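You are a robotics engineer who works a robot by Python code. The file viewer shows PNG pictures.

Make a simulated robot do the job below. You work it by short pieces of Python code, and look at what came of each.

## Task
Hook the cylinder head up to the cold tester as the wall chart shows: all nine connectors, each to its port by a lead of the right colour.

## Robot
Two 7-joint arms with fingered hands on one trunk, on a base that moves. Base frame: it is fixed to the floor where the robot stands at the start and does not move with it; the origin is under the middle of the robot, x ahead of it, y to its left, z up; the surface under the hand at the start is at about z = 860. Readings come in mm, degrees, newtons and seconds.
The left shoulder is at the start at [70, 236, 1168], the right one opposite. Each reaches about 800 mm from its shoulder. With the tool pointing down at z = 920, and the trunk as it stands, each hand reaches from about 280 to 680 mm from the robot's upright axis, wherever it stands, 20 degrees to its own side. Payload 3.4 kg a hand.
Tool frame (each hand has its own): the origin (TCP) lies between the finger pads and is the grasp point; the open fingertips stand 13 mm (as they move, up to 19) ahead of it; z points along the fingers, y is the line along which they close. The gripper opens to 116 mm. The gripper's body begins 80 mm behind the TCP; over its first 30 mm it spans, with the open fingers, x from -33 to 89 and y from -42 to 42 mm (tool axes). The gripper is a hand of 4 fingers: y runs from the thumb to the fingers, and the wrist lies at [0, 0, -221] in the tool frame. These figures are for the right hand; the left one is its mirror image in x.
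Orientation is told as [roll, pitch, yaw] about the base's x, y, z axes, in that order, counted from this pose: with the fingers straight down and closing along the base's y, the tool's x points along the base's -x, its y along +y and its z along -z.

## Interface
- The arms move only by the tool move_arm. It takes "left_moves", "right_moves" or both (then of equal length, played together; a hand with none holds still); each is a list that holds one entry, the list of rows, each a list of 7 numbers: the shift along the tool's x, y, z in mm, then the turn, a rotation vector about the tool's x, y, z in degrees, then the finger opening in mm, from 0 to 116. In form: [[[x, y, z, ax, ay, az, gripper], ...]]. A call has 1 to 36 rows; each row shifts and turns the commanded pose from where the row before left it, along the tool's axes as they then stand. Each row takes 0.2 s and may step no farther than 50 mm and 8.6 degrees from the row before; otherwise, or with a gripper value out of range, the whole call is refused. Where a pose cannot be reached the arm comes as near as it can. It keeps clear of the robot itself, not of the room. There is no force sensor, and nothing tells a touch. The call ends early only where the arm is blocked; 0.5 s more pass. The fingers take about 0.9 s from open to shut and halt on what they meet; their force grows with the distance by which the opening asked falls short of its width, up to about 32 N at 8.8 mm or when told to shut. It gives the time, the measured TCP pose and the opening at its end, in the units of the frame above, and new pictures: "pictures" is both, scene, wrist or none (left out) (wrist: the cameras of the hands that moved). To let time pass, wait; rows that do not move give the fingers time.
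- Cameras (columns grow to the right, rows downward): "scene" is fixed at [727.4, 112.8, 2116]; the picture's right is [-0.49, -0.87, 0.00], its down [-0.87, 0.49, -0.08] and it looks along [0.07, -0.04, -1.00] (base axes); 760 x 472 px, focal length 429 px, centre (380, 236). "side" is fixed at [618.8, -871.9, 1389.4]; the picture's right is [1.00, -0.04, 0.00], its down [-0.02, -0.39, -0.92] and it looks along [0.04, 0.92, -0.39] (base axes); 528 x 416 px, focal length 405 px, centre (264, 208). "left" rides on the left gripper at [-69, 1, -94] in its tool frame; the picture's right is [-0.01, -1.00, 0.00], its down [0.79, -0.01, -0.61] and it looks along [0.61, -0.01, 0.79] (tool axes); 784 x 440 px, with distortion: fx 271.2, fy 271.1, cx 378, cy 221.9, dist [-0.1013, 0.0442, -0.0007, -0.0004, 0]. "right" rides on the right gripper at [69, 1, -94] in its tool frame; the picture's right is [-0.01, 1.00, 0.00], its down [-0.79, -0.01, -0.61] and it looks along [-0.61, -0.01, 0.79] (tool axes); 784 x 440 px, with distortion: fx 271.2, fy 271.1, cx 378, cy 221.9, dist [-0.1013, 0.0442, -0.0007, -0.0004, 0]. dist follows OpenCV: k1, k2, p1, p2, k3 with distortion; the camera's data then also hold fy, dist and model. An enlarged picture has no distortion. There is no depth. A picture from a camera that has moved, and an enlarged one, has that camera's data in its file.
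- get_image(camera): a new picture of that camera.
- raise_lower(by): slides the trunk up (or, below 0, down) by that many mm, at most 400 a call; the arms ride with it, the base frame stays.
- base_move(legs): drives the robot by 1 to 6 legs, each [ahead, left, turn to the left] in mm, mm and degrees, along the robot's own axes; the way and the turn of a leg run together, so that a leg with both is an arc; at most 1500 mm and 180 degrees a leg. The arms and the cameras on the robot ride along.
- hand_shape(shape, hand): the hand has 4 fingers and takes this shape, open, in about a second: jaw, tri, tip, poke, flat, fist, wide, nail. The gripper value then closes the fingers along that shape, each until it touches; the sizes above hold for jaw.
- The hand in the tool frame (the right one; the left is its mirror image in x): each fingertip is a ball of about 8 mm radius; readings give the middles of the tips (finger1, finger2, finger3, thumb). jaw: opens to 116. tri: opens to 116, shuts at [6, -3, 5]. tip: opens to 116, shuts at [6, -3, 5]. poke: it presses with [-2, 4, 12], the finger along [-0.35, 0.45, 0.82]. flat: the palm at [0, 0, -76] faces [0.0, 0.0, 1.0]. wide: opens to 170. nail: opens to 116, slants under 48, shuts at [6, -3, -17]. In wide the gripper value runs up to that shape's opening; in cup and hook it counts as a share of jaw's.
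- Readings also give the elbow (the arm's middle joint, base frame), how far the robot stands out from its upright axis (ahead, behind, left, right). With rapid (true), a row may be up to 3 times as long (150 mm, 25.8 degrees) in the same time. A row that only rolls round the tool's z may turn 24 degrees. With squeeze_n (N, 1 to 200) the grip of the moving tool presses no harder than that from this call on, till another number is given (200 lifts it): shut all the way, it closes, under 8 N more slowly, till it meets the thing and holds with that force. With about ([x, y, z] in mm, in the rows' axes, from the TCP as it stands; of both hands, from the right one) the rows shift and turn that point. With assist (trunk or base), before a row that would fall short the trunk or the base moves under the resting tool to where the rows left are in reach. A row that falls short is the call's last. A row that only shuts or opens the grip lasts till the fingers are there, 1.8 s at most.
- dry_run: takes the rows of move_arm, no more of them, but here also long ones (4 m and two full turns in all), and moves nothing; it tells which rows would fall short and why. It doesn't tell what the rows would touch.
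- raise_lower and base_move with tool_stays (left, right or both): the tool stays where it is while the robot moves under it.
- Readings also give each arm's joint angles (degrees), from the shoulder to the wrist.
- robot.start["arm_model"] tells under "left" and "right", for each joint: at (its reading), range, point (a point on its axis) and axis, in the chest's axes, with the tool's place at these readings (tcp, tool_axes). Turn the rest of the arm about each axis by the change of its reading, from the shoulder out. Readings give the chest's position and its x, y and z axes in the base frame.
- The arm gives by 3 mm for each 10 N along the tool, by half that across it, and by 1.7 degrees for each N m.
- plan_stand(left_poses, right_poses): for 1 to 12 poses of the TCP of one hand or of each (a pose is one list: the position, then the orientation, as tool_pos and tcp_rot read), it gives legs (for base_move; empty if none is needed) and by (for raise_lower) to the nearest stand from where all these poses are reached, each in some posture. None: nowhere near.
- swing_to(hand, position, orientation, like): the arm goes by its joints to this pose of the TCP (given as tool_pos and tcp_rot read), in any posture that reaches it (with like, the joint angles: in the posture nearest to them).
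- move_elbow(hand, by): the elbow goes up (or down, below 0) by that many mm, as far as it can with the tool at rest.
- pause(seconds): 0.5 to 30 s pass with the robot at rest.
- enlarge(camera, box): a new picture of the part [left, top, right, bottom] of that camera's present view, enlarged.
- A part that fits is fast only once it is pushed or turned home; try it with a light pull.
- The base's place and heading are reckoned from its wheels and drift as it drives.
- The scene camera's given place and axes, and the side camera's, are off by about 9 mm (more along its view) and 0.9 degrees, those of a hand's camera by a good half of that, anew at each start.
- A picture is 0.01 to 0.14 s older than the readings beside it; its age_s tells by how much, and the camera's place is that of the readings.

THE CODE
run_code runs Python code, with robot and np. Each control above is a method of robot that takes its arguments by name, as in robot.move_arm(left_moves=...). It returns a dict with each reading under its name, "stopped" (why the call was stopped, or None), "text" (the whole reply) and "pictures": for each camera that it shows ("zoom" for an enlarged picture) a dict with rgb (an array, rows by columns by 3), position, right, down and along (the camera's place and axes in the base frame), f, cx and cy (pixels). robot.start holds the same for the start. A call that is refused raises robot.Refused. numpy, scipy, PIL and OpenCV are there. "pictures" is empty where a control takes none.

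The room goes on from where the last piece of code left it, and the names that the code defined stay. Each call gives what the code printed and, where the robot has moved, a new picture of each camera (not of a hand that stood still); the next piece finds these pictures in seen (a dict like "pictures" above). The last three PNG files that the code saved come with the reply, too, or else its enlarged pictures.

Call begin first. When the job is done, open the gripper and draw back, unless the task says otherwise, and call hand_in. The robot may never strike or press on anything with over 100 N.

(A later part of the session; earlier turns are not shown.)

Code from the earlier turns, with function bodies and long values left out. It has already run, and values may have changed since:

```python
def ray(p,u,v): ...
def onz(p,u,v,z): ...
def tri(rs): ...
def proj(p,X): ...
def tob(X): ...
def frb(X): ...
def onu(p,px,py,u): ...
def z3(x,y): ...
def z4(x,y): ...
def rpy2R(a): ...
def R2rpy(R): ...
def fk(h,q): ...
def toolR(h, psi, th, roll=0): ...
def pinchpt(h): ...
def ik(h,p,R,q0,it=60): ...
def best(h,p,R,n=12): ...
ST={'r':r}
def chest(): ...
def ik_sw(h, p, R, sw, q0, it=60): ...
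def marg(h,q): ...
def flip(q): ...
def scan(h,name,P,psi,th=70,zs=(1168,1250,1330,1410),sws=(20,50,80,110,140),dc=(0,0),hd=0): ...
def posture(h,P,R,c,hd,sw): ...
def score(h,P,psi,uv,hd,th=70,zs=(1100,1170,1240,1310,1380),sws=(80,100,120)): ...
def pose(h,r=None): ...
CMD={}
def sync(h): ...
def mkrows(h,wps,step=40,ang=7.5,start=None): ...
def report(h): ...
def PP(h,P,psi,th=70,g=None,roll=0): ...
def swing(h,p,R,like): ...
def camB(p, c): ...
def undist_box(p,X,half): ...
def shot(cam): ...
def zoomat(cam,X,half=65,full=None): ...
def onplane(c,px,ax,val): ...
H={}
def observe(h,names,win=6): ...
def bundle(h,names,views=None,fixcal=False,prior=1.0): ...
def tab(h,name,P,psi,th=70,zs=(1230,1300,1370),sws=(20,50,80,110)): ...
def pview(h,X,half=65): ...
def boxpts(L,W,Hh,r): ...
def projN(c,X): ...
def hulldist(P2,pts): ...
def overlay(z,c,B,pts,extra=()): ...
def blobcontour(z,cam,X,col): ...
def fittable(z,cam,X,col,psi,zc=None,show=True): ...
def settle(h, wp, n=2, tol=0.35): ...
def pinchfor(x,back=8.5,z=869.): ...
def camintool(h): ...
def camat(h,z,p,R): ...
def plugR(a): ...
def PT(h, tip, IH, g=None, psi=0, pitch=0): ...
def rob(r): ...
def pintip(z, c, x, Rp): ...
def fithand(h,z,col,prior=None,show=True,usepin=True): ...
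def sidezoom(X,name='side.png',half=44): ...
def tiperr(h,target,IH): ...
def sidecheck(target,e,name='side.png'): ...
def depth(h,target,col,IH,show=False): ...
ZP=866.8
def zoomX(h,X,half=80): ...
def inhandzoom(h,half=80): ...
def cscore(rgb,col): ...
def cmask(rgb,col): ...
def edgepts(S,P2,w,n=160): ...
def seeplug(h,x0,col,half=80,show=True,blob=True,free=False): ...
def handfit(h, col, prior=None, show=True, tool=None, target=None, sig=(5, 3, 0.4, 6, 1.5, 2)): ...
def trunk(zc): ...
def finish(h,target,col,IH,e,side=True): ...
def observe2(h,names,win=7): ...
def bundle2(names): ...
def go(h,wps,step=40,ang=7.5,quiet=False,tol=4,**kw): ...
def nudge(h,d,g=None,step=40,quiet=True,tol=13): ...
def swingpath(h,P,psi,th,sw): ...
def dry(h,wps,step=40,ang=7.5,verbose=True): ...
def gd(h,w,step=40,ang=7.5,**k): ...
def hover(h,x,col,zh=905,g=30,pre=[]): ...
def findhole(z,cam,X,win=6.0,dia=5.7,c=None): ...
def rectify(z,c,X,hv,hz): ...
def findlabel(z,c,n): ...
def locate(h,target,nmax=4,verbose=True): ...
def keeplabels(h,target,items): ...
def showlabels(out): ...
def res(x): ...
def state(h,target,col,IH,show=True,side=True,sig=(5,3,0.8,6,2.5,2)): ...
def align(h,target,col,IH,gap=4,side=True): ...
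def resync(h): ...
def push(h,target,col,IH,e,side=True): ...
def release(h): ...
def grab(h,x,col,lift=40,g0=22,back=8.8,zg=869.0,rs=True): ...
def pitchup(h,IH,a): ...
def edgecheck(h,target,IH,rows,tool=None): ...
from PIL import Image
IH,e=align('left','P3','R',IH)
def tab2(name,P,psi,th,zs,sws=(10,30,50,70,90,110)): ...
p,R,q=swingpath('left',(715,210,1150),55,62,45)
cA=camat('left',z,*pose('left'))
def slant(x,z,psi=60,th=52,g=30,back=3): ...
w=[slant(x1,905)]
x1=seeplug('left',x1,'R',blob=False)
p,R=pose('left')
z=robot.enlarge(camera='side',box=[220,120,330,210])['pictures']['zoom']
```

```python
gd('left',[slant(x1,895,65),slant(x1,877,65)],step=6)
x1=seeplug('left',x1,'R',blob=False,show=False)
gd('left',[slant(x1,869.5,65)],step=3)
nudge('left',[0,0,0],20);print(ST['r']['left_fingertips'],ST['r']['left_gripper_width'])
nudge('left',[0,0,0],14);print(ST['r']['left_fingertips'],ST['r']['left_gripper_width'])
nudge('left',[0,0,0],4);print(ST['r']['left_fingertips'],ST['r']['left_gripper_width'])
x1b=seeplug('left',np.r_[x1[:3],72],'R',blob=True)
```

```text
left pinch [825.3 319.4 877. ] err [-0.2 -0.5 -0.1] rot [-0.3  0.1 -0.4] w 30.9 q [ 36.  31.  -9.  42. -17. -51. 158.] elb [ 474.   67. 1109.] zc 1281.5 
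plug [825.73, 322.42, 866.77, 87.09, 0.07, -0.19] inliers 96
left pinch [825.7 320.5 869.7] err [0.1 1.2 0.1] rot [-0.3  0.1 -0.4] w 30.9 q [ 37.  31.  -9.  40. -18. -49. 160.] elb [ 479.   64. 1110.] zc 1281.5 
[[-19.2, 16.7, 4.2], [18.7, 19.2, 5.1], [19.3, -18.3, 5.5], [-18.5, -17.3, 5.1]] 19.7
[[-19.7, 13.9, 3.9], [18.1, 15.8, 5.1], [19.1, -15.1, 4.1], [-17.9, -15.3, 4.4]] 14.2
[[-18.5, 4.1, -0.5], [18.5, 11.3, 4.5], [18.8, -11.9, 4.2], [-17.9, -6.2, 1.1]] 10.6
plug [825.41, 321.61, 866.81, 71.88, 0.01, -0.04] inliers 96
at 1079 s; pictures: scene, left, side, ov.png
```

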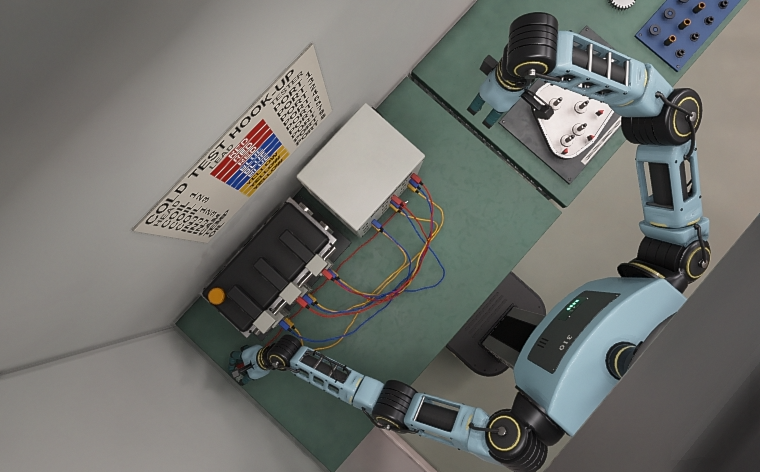

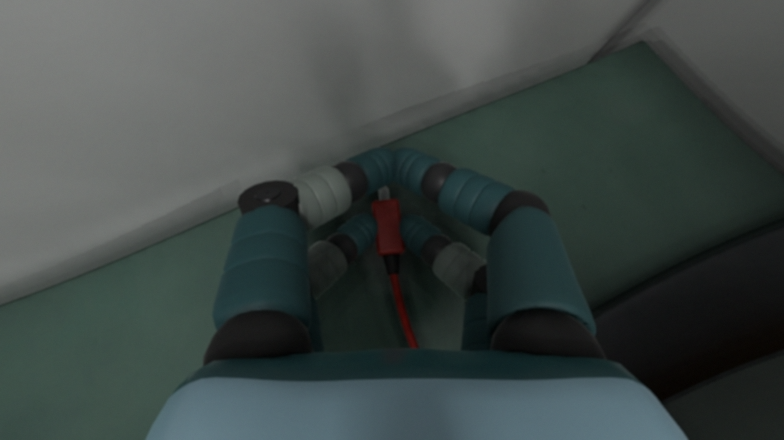

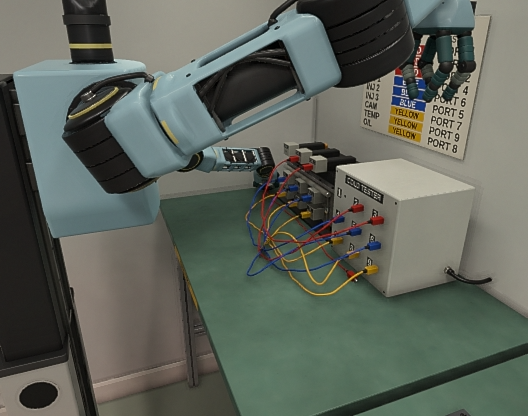

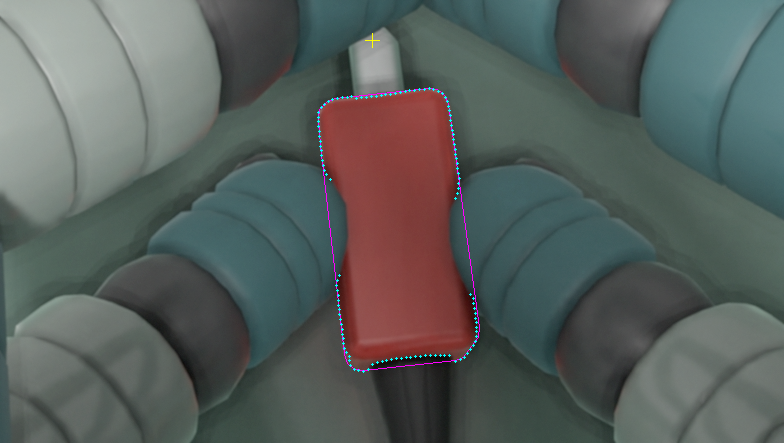

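```python
gd('left',[PP('left',(822,316,900),65,52),PP('left',(795,305,990),63,55),PP('left',(772,298,1120),60,62)],step=14)
z=robot.enlarge(camera='scene',box=[200,170,480,400])['pictures']['zoom'];Image.fromarray(z['rgb']).save('a.png')
z=robot.enlarge(camera='side',box=[210,120,400,300])['pictures']['zoom'];Image.fromarray(z['rgb']).save('b.png')
```

```text
left pinch [ 772.6  296.4 1119.8] err [ 0.6 -1.5 -0.2] rot [-0.3  0.  -0.2] w 10.7 q [ 18.  49.   4. 100.  -2. -84. 144.] elb [ 398.  134. 1118.] zc 1279.7
at 1086 s; pictures: scene, left, side, a.png, b.png
```

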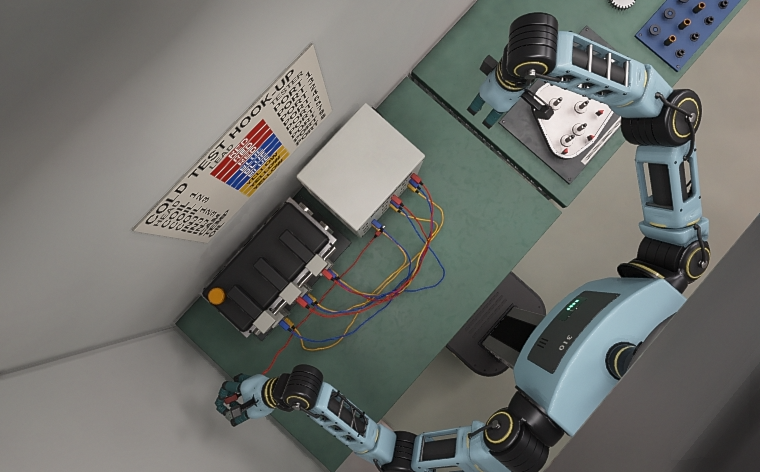

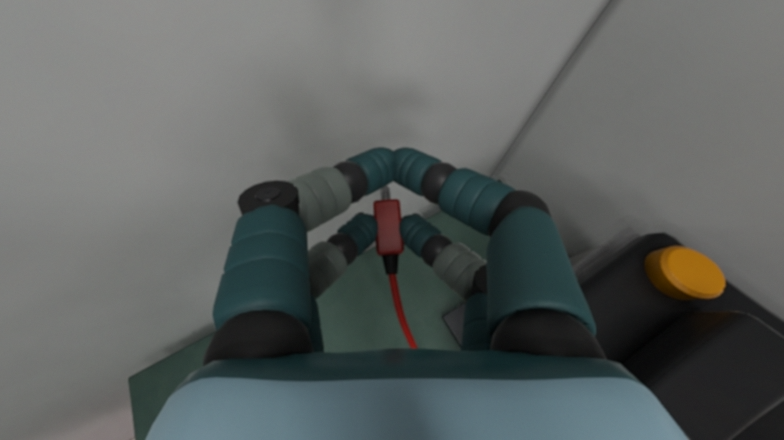

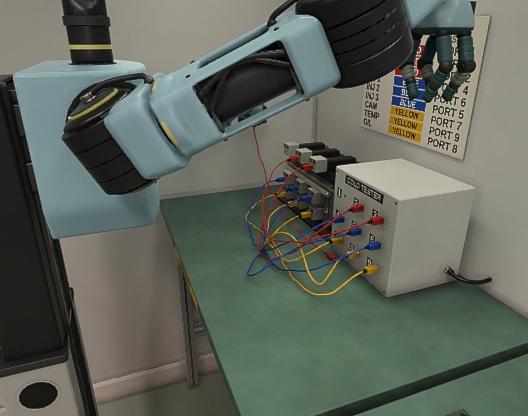

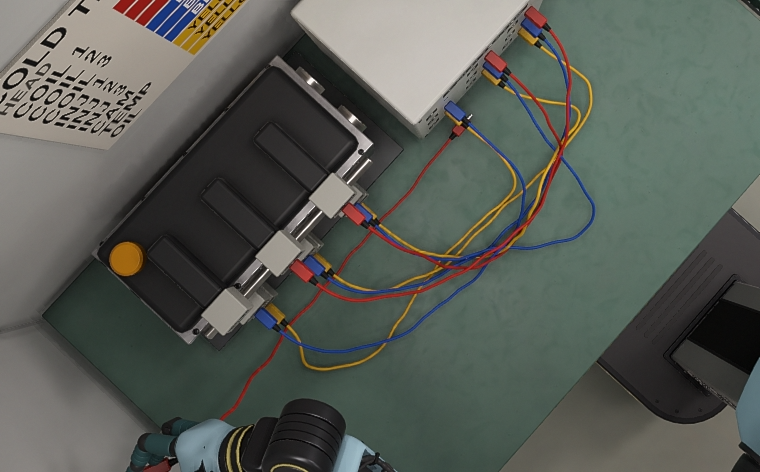

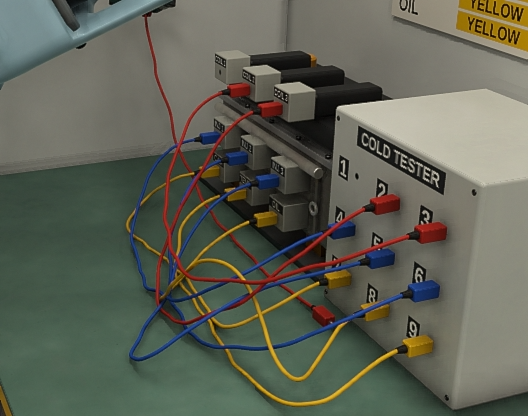

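```python
gd('left',[PP('left',(778,302,1260),58,72),PP('left',(778,308,1380),58,80)],step=14)
z=robot.enlarge(camera='scene',box=[200,170,480,400])['pictures']['zoom'];Image.fromarray(z['rgb']).save('a.png')
z=robot.enlarge(camera='side',box=[210,120,400,300])['pictures']['zoom'];Image.fromarray(z['rgb']).save('b.png')
```

```text
left pinch [ 777.2  307.3 1381. ] err [-0.8 -0.7  1. ] rot [-0.1 -0.   0.1] w 10.7 q [ 54.  55.  -7.  97.  -4. -88. 127.] elb [ 460.  145. 1210.] zc 1282.8
at 1093 s; pictures: scene, left, side, a.png, b.png
```

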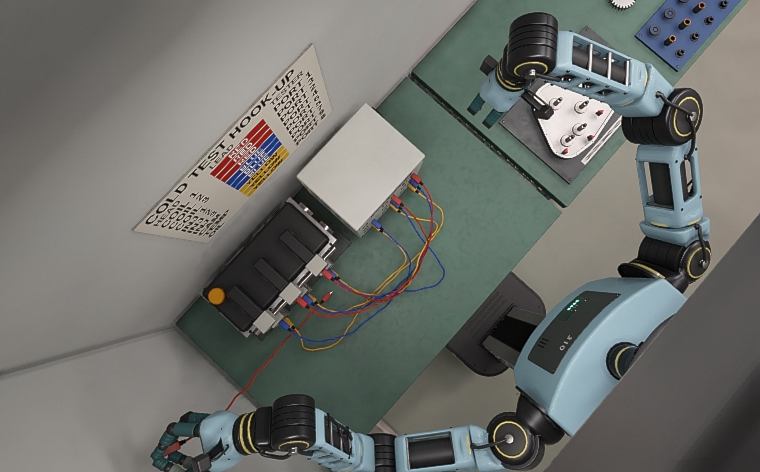

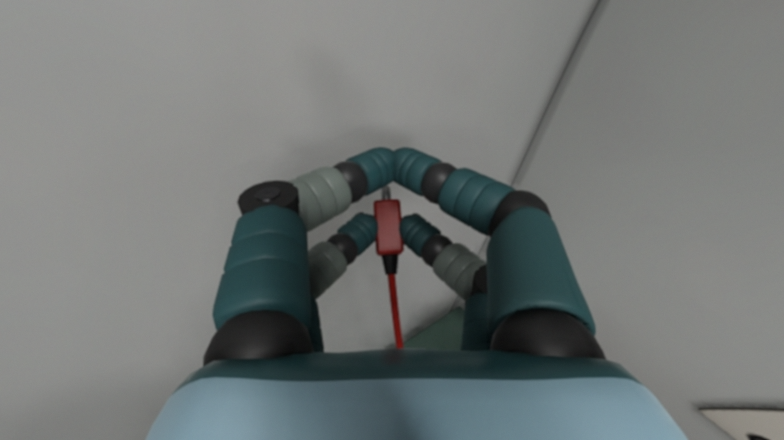

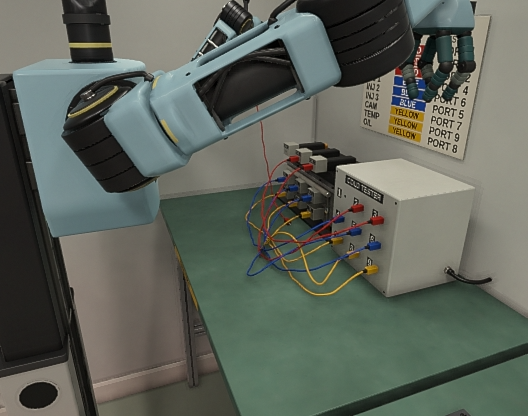

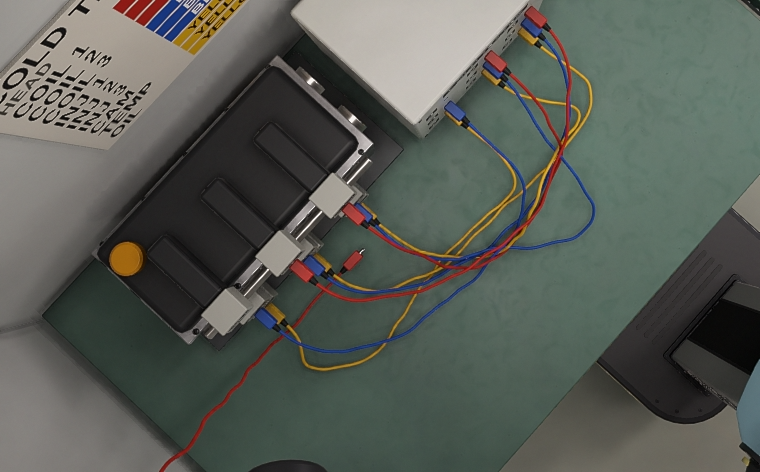

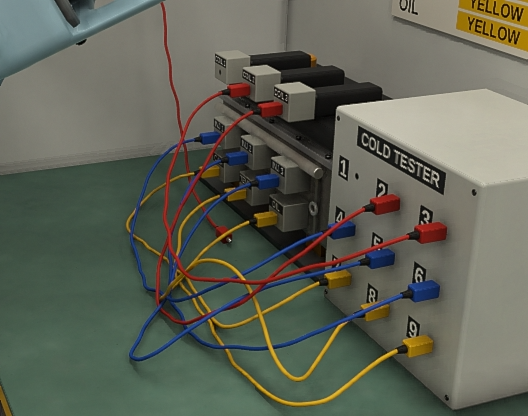

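```python
gd('left',[PP('left',(775,315,1460),58,85),PP('left',(770,318,1510),58,85)],step=8)
z=robot.enlarge(camera='scene',box=[200,250,400,420])['pictures']['zoom'];Image.fromarray(z['rgb']).save('a.png')
z=robot.enlarge(camera='side',box=[220,140,330,230])['pictures']['zoom'];Image.fromarray(z['rgb']).save('b.png')
```

```text
left pinch [ 770.   319.3 1510.6] err [-0.   1.3  0.6] rot [-0.2 -0.1 -0.1] w 10.7 q [ 84.  49. -17.  81.  -8. -85. 114.] elb [ 499.  127. 1283.] zc 1275.2
at 1100 s; pictures: scene, left, side, a.png, b.png
```

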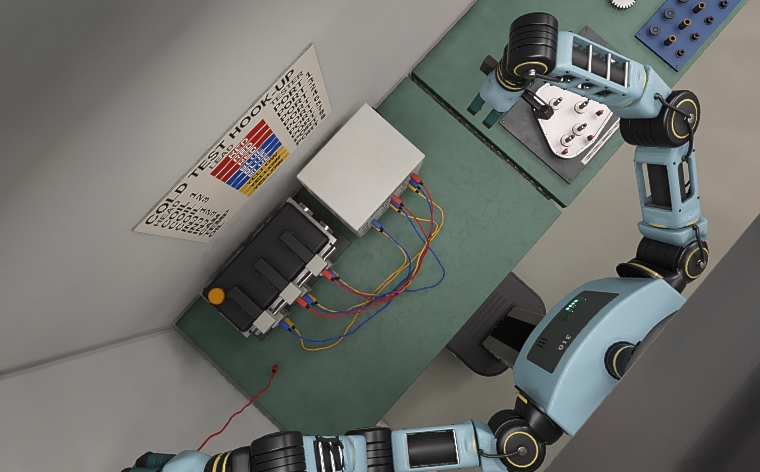

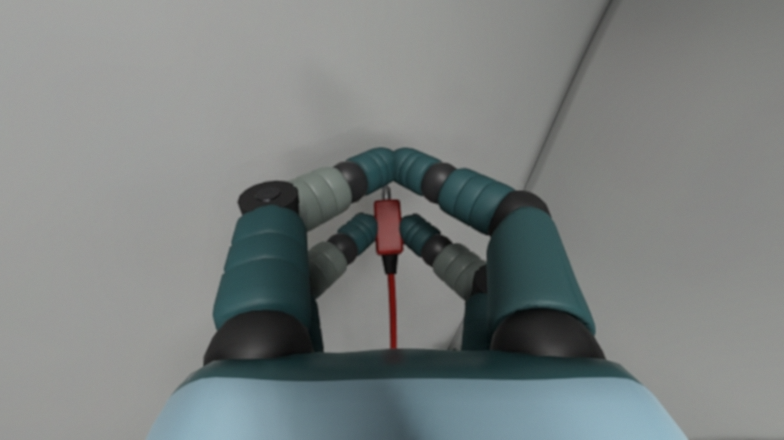

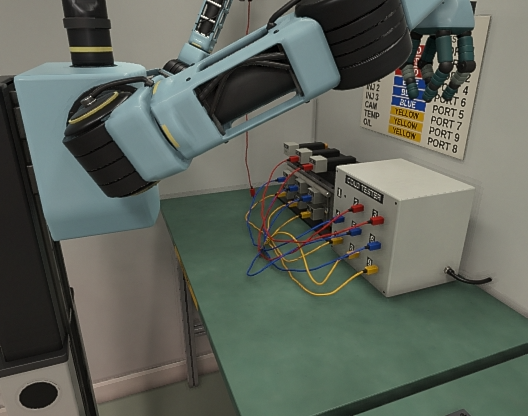

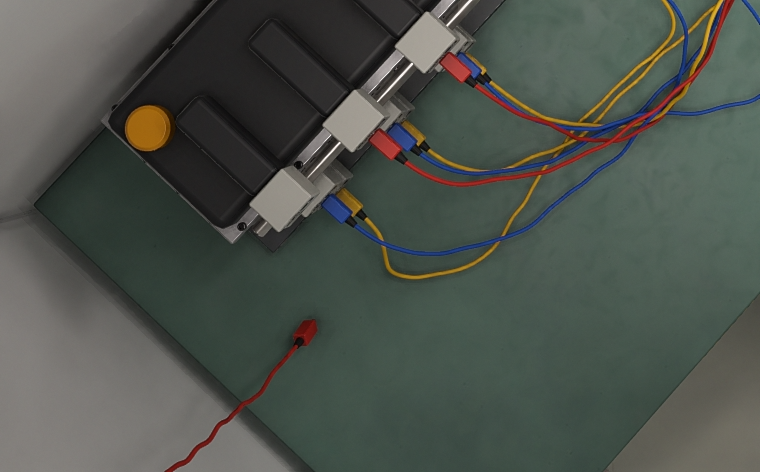

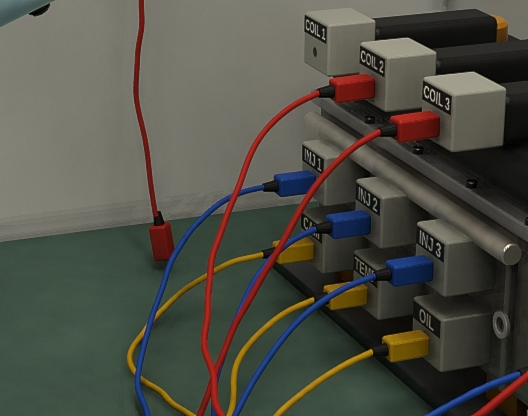

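```python
gd('left',[PP('left',(768,318,1535),58,85)],step=8)
gd('left',[PP('left',(670,312,1535),42,85)],step=5,ang=1.5)
ST['r']=robot.pause(seconds=15)
z=robot.enlarge(camera='scene',box=[200,300,400,470])['pictures']['zoom'];Image.fromarray(z['rgb']).save('a.png')
z=robot.enlarge(camera='side',box=[180,140,290,230])['pictures']['zoom'];Image.fromarray(z['rgb']).save('b.png')
lay=[PP('left',(665,300,1505),35,85),PP('left',(655,245,1430),5,80),PP('left',(635,130,1315),-38,78),PP('left',(600,-10,1175),-68,68),PP('left',(555,-150,1030),-78,60),PP('left',(510,-285,905),-95,55),PP('left',(500,-300,872),-92,52)]
dry('left',lay,step=50,ang=8.5)
```

```text
left pinch [ 769.3  318.  1535.2] err [1.3 0.1 0.2] rot [-0.2  0.  -0.2] w 10.7 q [ 90.  46. -19.  76.  -9. -85. 111.] elb [ 508.  118. 1303.] zc 1275.2 
left pinch [ 670.1  312.4 1535.3] err [0.2 0.4 0.3] rot [-0.   0.1 -0. ] w 10.7 q [ 74.  60.   5.  99.  18. -93.  99.] elb [ 449.  164. 1273.] zc 1283.6 
every row is in reach 26
at 1125 s; pictures: scene, left, side, a.png, b.png
```

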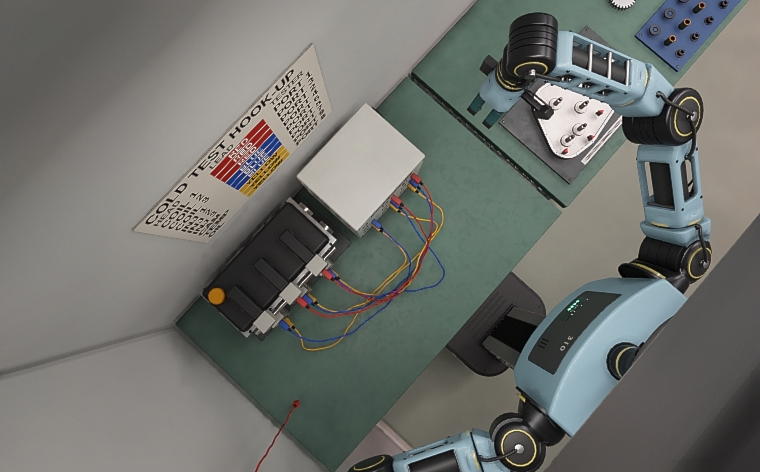

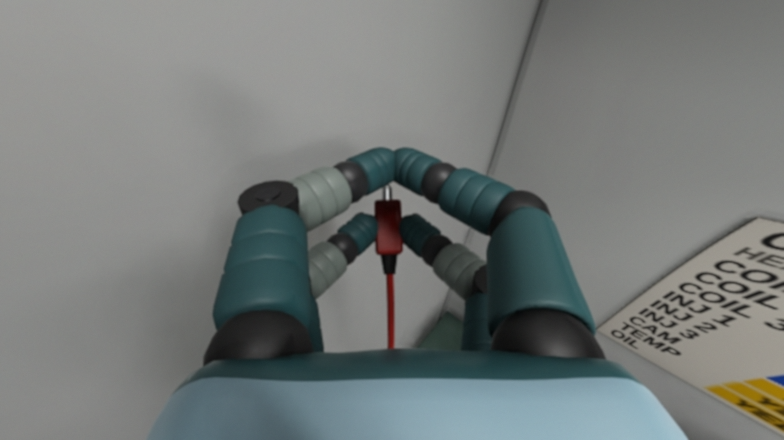

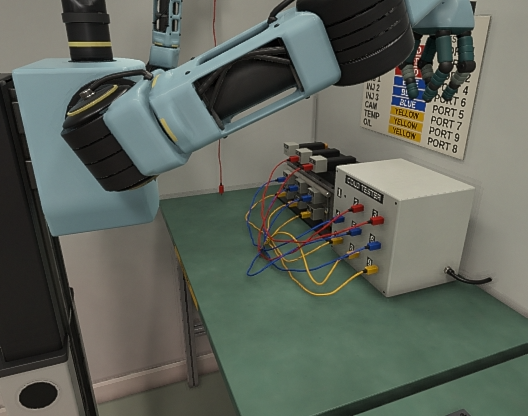

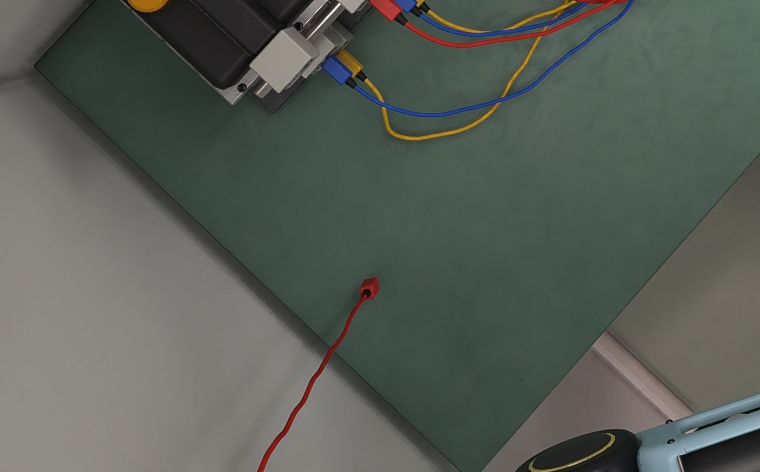

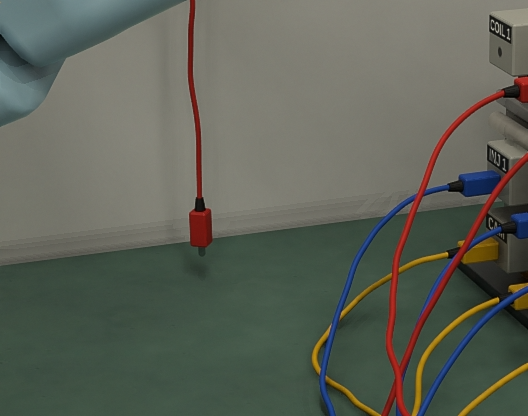

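```python
go('left',lay[:3],step=14,ang=4)
z=robot.enlarge(camera='scene',box=[200,300,400,470])['pictures']['zoom'];Image.fromarray(z['rgb']).save('a.png')
```

```text
left pinch [ 635.9  130.7 1315. ] err [ 0.9  0.6 -0. ] rot [ 0.2  0.1 -0.3] w 10.7 q [  16.   46.   58.  109.  103. -101.   65.] elb [ 374.  137. 1120.] zc 1280.8
at 1132 s; pictures: scene, left, side, a.png
```

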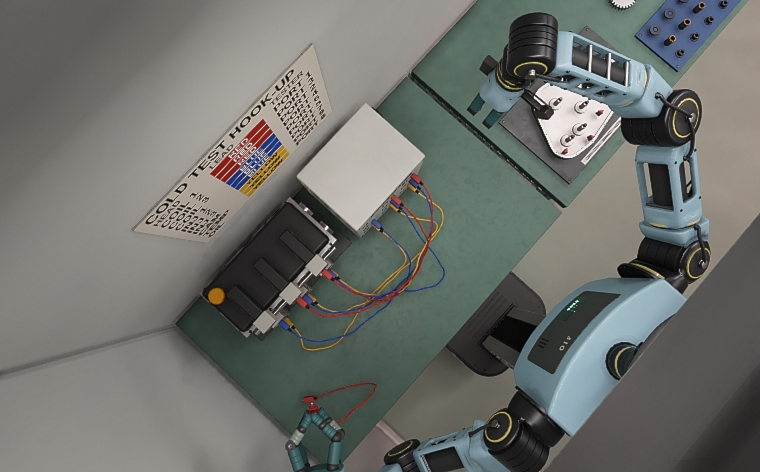

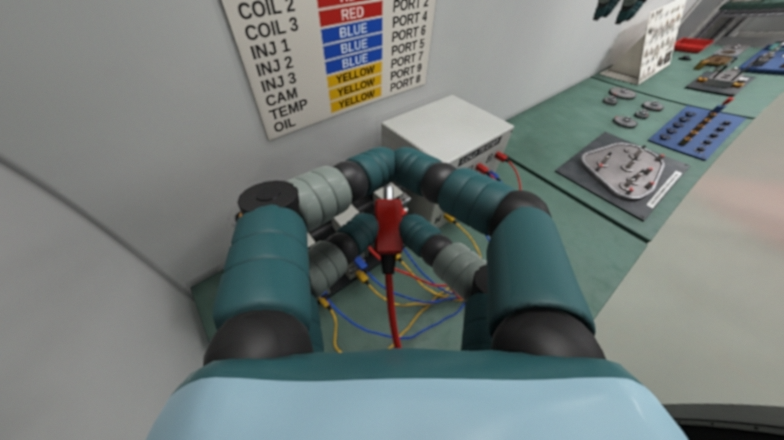

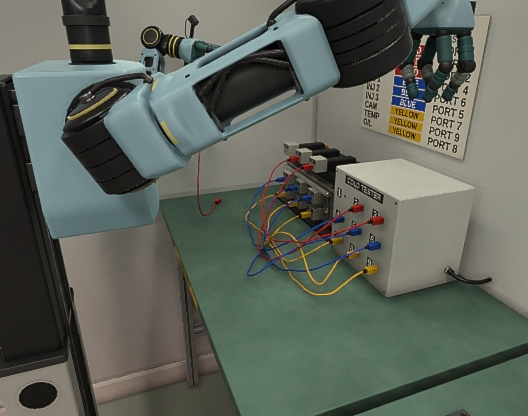

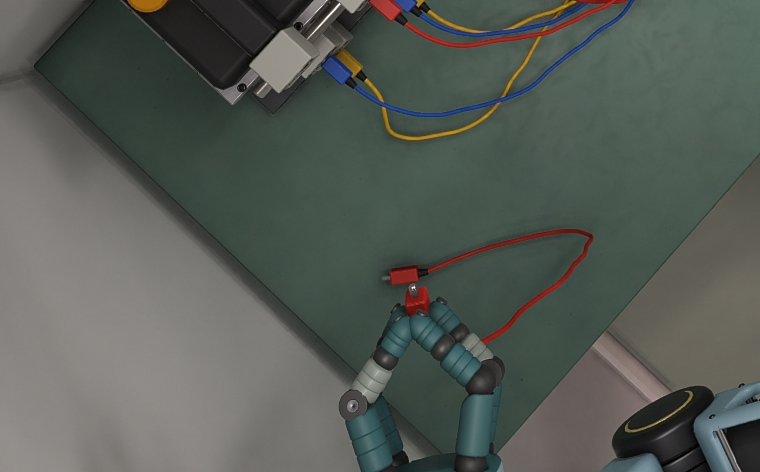

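```python
go('left',[PP('left',(605,-10,1175),-68,68),PP('left',(560,-150,1030),-80,60),PP('left',(520,-280,915),-96,55),PP('left',(512,-300,890),-94,52)],step=16,ang=4)
z=robot.enlarge(camera='scene',box=[260,200,520,440])['pictures']['zoom'];Image.fromarray(z['rgb']).save('a.png')
xh=seeplug('left',[512,-302,888,-90],'R',blob=False,free=True) if False else None
z=robot.enlarge(camera='side',box=[190,230,330,340])['pictures']['zoom'];Image.fromarray(z['rgb']).save('b.png')
```

```text
left pinch [ 509.9 -300.7  890.3] err [-2.2 -0.7  0.3] rot [-0.  -0.1 -0.1] w 10.7 q [-20.  18. -21. 124.  56. -78.  22.] elb [ 247.    1. 1026.] zc 1280.2 
at 1145 s; pictures: scene, left, side, a.png, b.png
```

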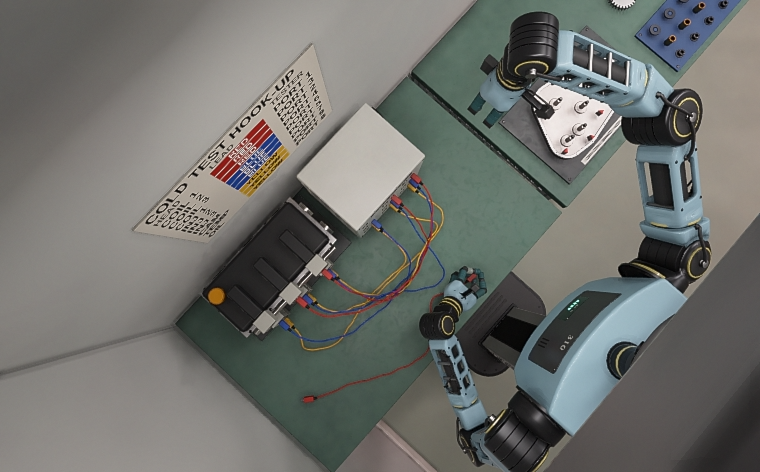

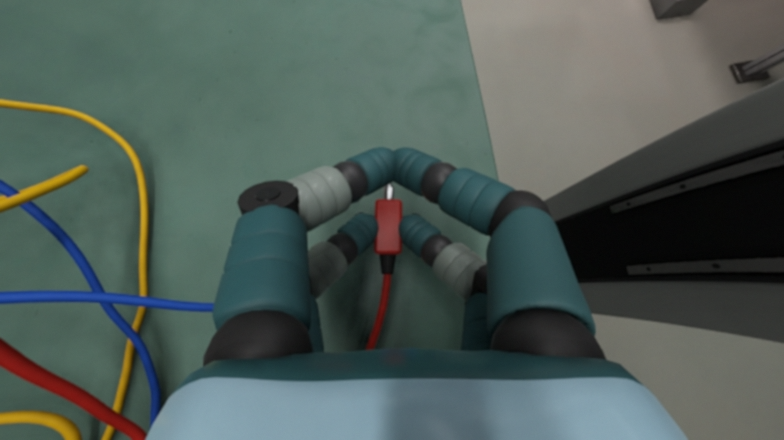

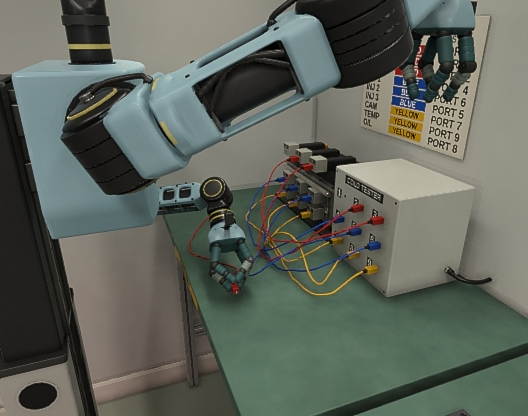

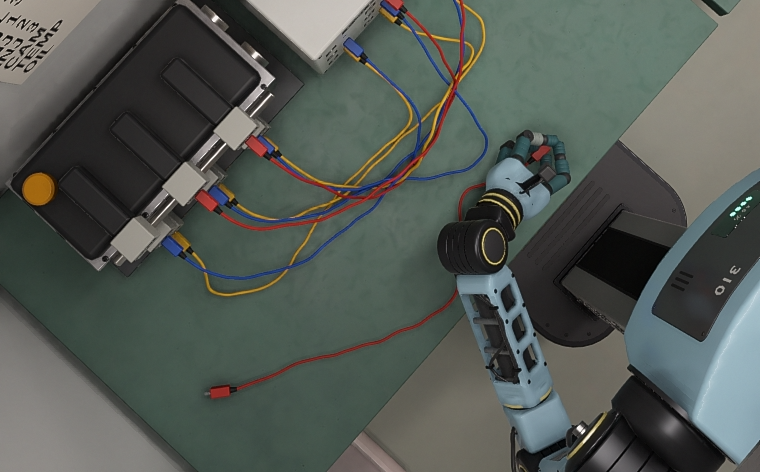

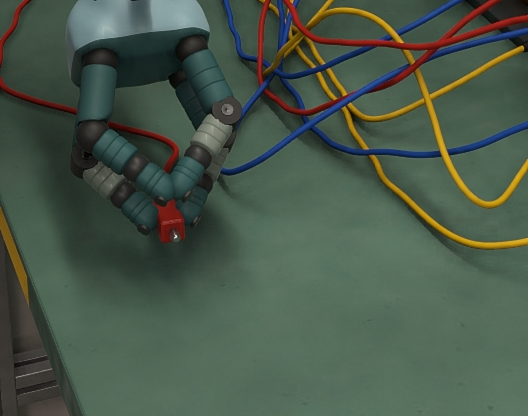

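```python
gd('left',[PP('left',(528,-355,890),-92,52)],step=10)
I0=handfit('left','R',[2,0.8,-2,3,20,0],sig=(20,3,6,20,60,10))
p,R=CMD['left'];Rp=R@I0['R'];c=p+R@I0['tip']-Rp[:,0]*24;print(c,Rp[:,0],Rp[:,1])
z=robot.enlarge(camera='scene',box=[260,200,520,440])['pictures']['zoom'];Image.fromarray(z['rgb']).save('a.png')
zs=sidezoom(c,'b.png',30)
```

```text
left pinch [ 526.5 -357.   891.1] err [-1.6 -2.   1.1] rot [-0.2 -0.1 -0.4] w 10.7 q [-14.  11. -28. 119.  48. -76.  27.] elb [ 269.  -38. 1010.] zc 1280.2 
inhand [3.73, 1.02, -1.84, -0.33, 37.11, -0.04] tip [22.87, 0.91, 12.64] cost 8.8 [121]
[ 528.9 -358.   887.1] [-0.  -0.9  0.3] [ 1. -0. -0.]
at 1150 s; pictures: scene, left, side, ov.png, a.png, b.png
```

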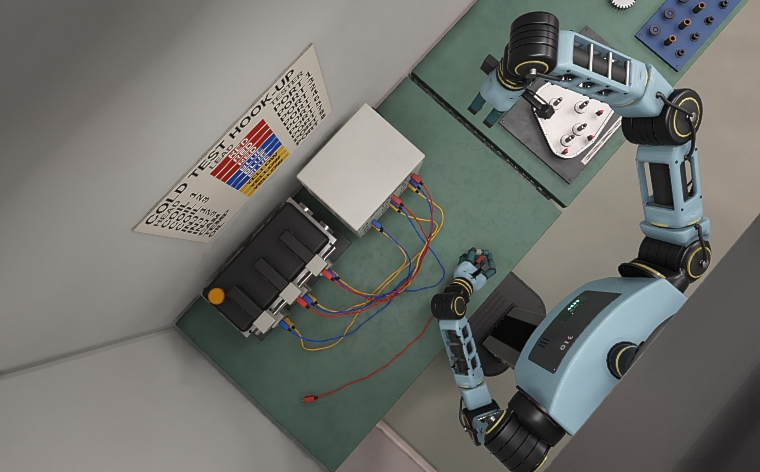

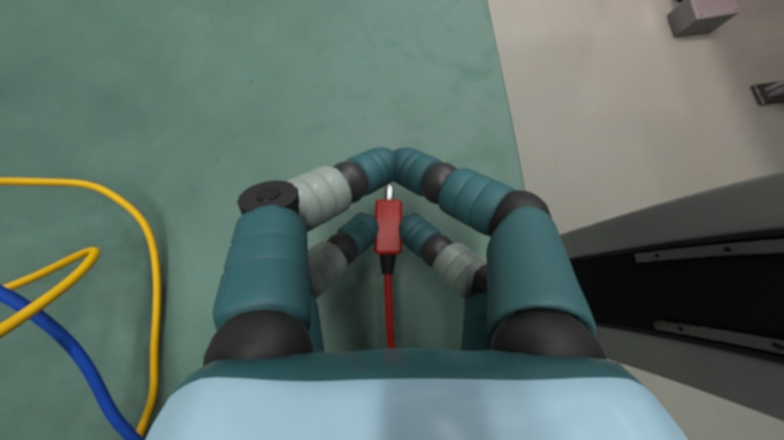

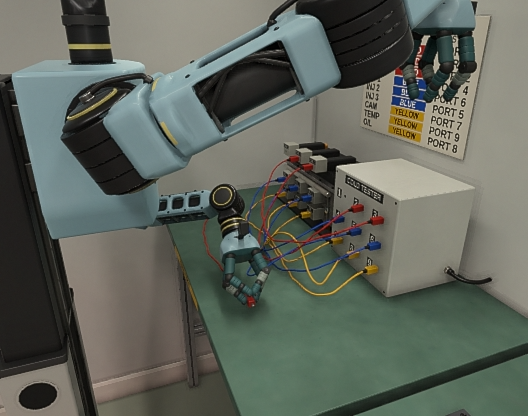

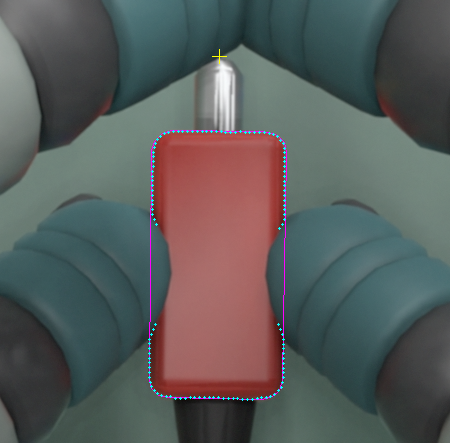

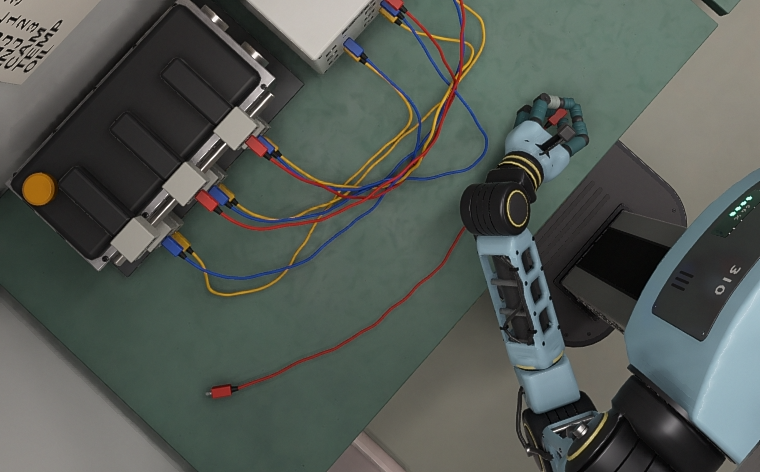

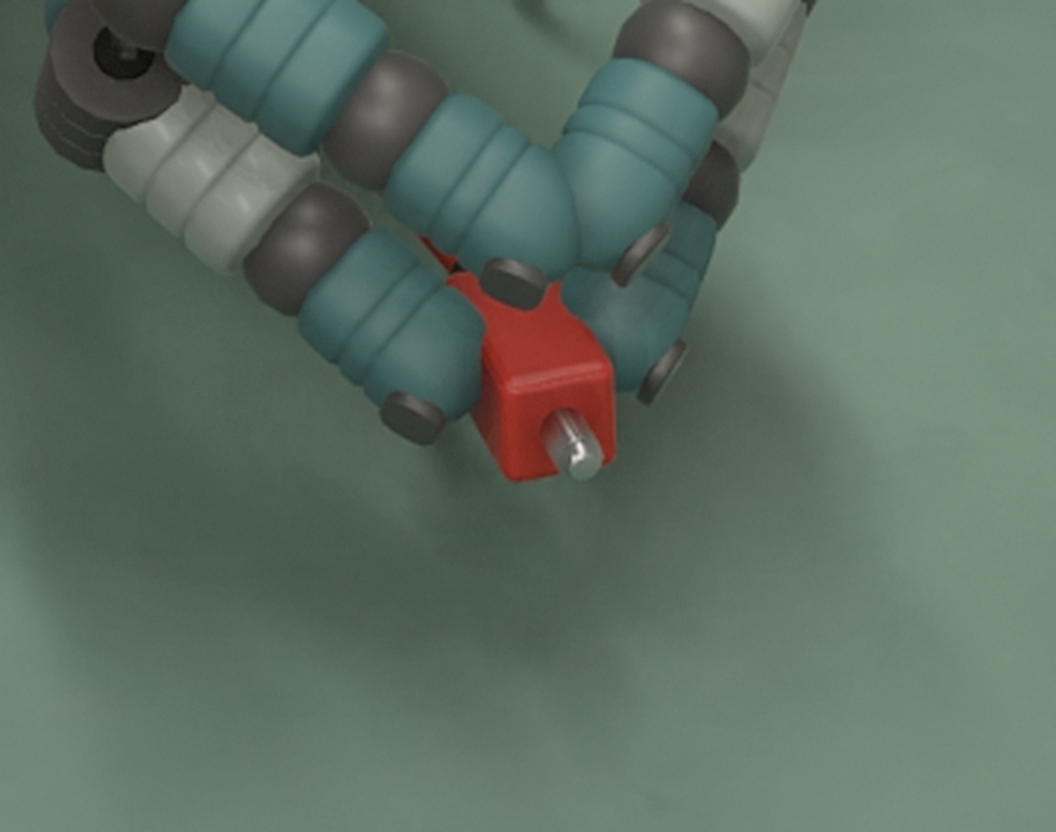

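```python
gd('left',[PP('left',(528,-355,885),-92,35)],step=10,ang=4)
resync('left')
I0=handfit('left','R',I0['x'],sig=(20,3,6,20,60,10))
p,R=CMD['left'];Rp=R@I0['R'];c=p+R@I0['tip']-Rp[:,0]*24;print(c,Rp[:,0].round(3),Rp[:,1].round(3))
dz=867.3-c[2];print(dz)
assert -18<dz<-10
nudge('left',[0,0,dz],step=3,quiet=False,tol=4)
nudge('left',[0,0,0],13);nudge('left',[0,0,0],28)
nudge('left',[0,0,30],step=10)
xp=seeplug('left',[c[0],c[1],ZP,-92],'R')
```

```text
left pinch [ 526.6 -355.5  885.5] err [-1.4 -0.5  0.5] rot [-0.  -0.1 -0.2] w 10.7 q [ -7.   8. -38. 120.  29. -87.  41.] elb [ 298.  -54. 1005.] zc 1280.9 
resync [-1.7 -0.4  0.7] [0.5 0.8 0.5] [-0.1 -0.1 -0.1]
inhand [3.56, 1.01, -1.56, -0.33, 37.01, 0.24] tip [22.73, 0.9, 12.88] cost 7.6 [121]
[ 527.2 -357.5  882.3] [-0. -1.  0.] [ 1. -0.  0.]
-15.031078786655371
left pinch [ 526.  -355.4  871.8] err [-0.3 -0.   1.2] rot [-0.1 -0.1 -0.1] w 10.7 q [ -8.   7. -38. 118.  28. -85.  39.] elb [ 293.  -52. 1009.] zc 1281.0 
plug [527.31, -357.21, 866.82, -91.47, -0.04, 0.0] inliers 160
at 1164 s; pictures: scene, left, side, ov.png
```

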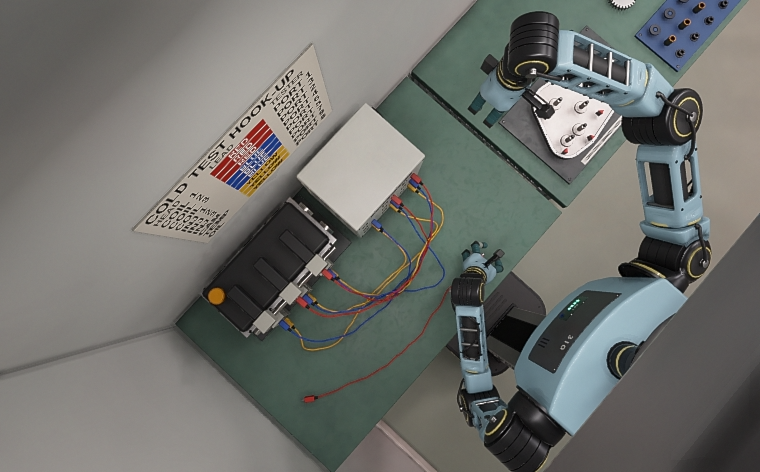

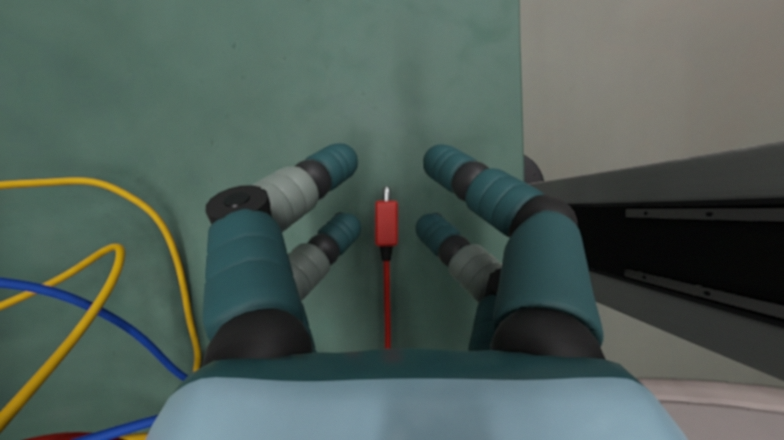

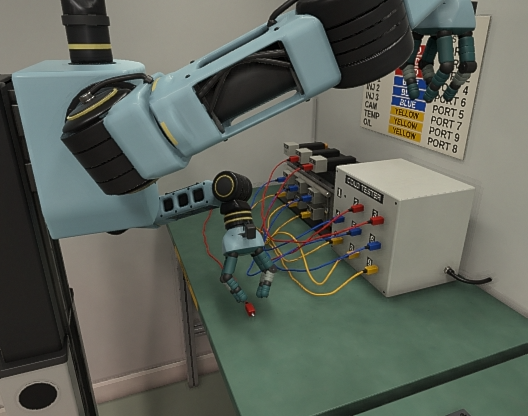

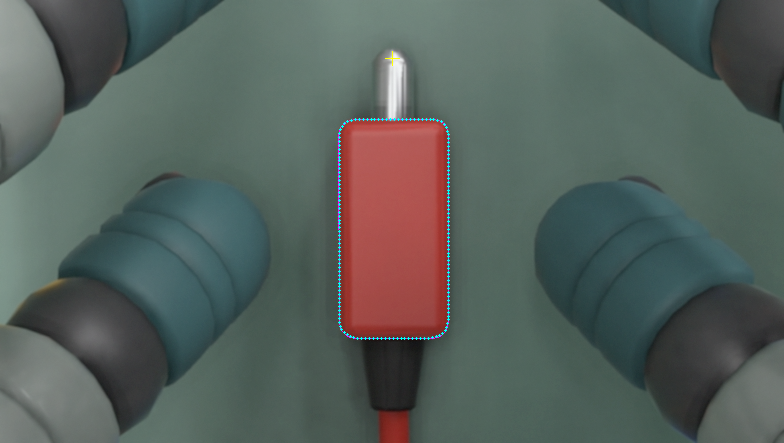

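```python
tab2('pick',(527,-348,869),-91,70,(1280,),sws=(10,30,50,70,90))
tab2('mid',(640,-300,1050),-45,85,(1280,1340),sws=(10,30,50,70,90))
tab2('P1',(790,-224,1034),0,70,(1280,1340),sws=(10,20,30,40,50,70,90))
tab2('left pick',(610,250,869),50,70,(1280,1340),sws=(10,30,50,70,90))
tab2('C1',(790,136,1057),0,70,(1280,1340),sws=(10,30,50,70,90))
```

```text
pick (527, -348, 869) -91 70
   1280 10 [-17, 14, -23, 107, 76, -65, 4] E [259, -15, 1016] m 37
   1280 30 [-8, 29, -37, 107, 88, -50, 7] E [299, 45, 1031] m 37
   1280 50 [7, 40, -57, 107, 102, -35, 5] E [354, 88, 1059] m 37
   1280 70 [28, 46, -82, 107, 127, -21, -8] E [414, 107, 1097] m 37
   1280 90 [52, 44, -110, 107, -175, -14, -55] E [474, 101, 1140] m -11
mid (640, -300, 1050) -45 85
   1280 10 [-25, 20, -23, 137, 40, -25, 58] E [225, 13, 1033] m 7
   1280 30 [-15, 37, -34, 137, 5, -17, 105] E [278, 82, 1054] m 7
   1280 50 [4, 51, -52, 137, -35, -22, 158] E [342, 129, 1094] m 7
   1280 70 [35, 59, -84, 137, -50, -35, -175] E [410, 149, 1147] m -3
   1280 90 [70, 55, -119, 137, -53, -49, -158] E [474, 139, 1208] m 7
   1340 10 [-26, 20, -24, 126, 63, -17, 33] E [219, 14, 1095] m 18
   1340 30 [-16, 36, -37, 126, -9, -6, 116] E [271, 78, 1112] m 18
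   1340 50 [3, 49, -57, 127, -64, -19, -177] E [337, 121, 1144] m -5
   1340 70 [32, 55, -88, 127, -68, -34, -161] E [407, 137, 1188] m 11
   1340 90 [62, 51, -119, 126, -65, -50, -151] E [475, 125, 1237] m 18
P1 (790, -224, 1034) 0 70
   1280 10 [5, 7, -34, 118, -32, -61, 129] E [361, -53, 1011] m 26
   1280 20 [11, 14, -40, 118, -30, -65, 137] E [384, -21, 1020] m 26
   1280 30 [17, 21, -46, 118, -27, -69, 145] E [409, 7, 1035] m 26
   1280 40 [25, 27, -54, 118, -24, -73, 152] E [434, 31, 1056] m 20
   1280 50 [33, 31, -62, 118, -20, -76, 160] E [459, 50, 1082] m 12
   1280 70 [54, 37, -83, 118, -12, -80, 176] E [505, 70, 1144] m -4
   1280 90 [76, 35, -105, 118, -3, -82, -167] E [541, 65, 1216] m 5
   1340 10 [2, 9, -35, 110, -38, -52, 138] E [344, -45, 1068] m 32
   1340 20 [7, 15, -41, 110, -36, -57, 145] E [367, -16, 1077] m 27
   1340 30 [14, 22, -48, 110, -34, -61, 153] E [392, 10, 1090] m 19
   1340 40 [21, 27, -57, 110, -31, -65, 160] E [418, 31, 1108] m 12
   1340 50 [30, 31, -66, 110, -27, -69, 168] E [445, 47, 1131] m 4
   1340 70 [49, 35, -87, 110, -19, -76, -177] E [496, 62, 1185] m -5
   1340 90 [70, 32, -109, 110, -10, -80, -162] E [539, 53, 1248] m 10
left pick (610, 250, 869) 50 70
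   1280 10 [-20, -8, 36, 106, -32, -20, 131] E [239, -90, 1016] m 15
   1280 30 [-29, 7, 25, 106, -45, -30, 159] E [204, -26, 1031] m 13
   1280 50 [-35, 23, 15, 106, -47, -41, 178] E [192, 41, 1059] m -6
   1280 70 [-38, 39, 6, 106, -44, -52, -168] E [203, 103, 1097] m 4
   1280 90 [-39, 56, -5, 106, -38, -62, -154] E [236, 154, 1140] m 18
   1340 10 [-17, -6, 36, 92, -62, -13, 161] E [252, -83, 1072] m 11
   1340 30 [-25, 7, 23, 92, -65, -25, 180] E [223, -26, 1084] m -8
   1340 50 [-29, 22, 10, 92, -61, -38, -168] E [214, 34, 1106] m 4
   1340 70 [-30, 37, -2, 92, -54, -49, -157] E [225, 91, 1135] m 15
   1340 90 [-27, 51, -18, 92, -46, -60, -147] E [256, 137, 1169] m 25
C1 (790, 136, 1057) 0 70
   1280 10 [2, 13, 33, 113, 42, -58, 62] E [345, 4, 1018] m 31
   1280 30 [-7, 28, 26, 113, 45, -47, 76] E [308, 68, 1043] m 31
   1280 50 [-16, 44, 21, 113, 45, -36, 94] E [286, 126, 1089] m 31
   1280 70 [-26, 60, 19, 113, 36, -25, 118] E [281, 171, 1153] m 31
   1280 90 [-44, 76, 26, 114, 11, -18, 158] E [294, 198, 1225] m 14
   1340 10 [-2, 9, 32, 107, 46, -49, 53] E [329, -11, 1073] m 32
   1340 30 [-10, 24, 24, 107, 48, -38, 68] E [296, 52, 1095] m 37
   1340 50 [-17, 40, 16, 107, 45, -27, 88] E [280, 111, 1137] m 37
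   1340 70 [-22, 56, 9, 107, 27, -18, 121] E [283, 160, 1193] m 37
   1340 90 [-26, 73, 2, 107, -13, -16, 176] E [303, 191, 1257] m -4
at 1164 s; pictures: none, as the robot has not moved
```

```python
xp=hover('left',xp,'R',zh=910,pre=[PP('left',(527,-352,915),-91,50,30)])
ST['r']=robot.move_elbow(hand='left',by=20);report('left')
w=[PP('left',pinchfor(xp,9.2,869),xp[3],70),PP('left',(560,-340,960),-85,75),PP('left',(650,-310,1050),-48,72),PP('left',(725,-240,1060),-10,72),PT('left',H['P1']+[-35,0,6],IH),PT('left',H['P1']+[18,0,0],IH)]
dry('left',w)
```

```text
left pinch [ 528.4 -349.4  909.5] err [ 0.9 -0.6 -0.5] rot [-0.2 -0.1 -0.3] w 28.8 q [-19.  10. -19. 115.  71. -73.  10.] elb [ 248.  -33. 1018.] zc 1280.9 
plug [526.83, -358.61, 866.81, -91.37, 0.01, 0.05] inliers 143
left pinch [ 528.3 -349.   909.5] err [ 0.7 -0.3 -0.5] rot [ 0.1 -0.  -0.2] w 28.8 q [ -9.  29. -34. 115.  83. -54.  15.] elb [ 294.   48. 1033.] zc 1280.3 
every row is in reach 20
at 1167 s; pictures: scene, left, side, ov.png
```

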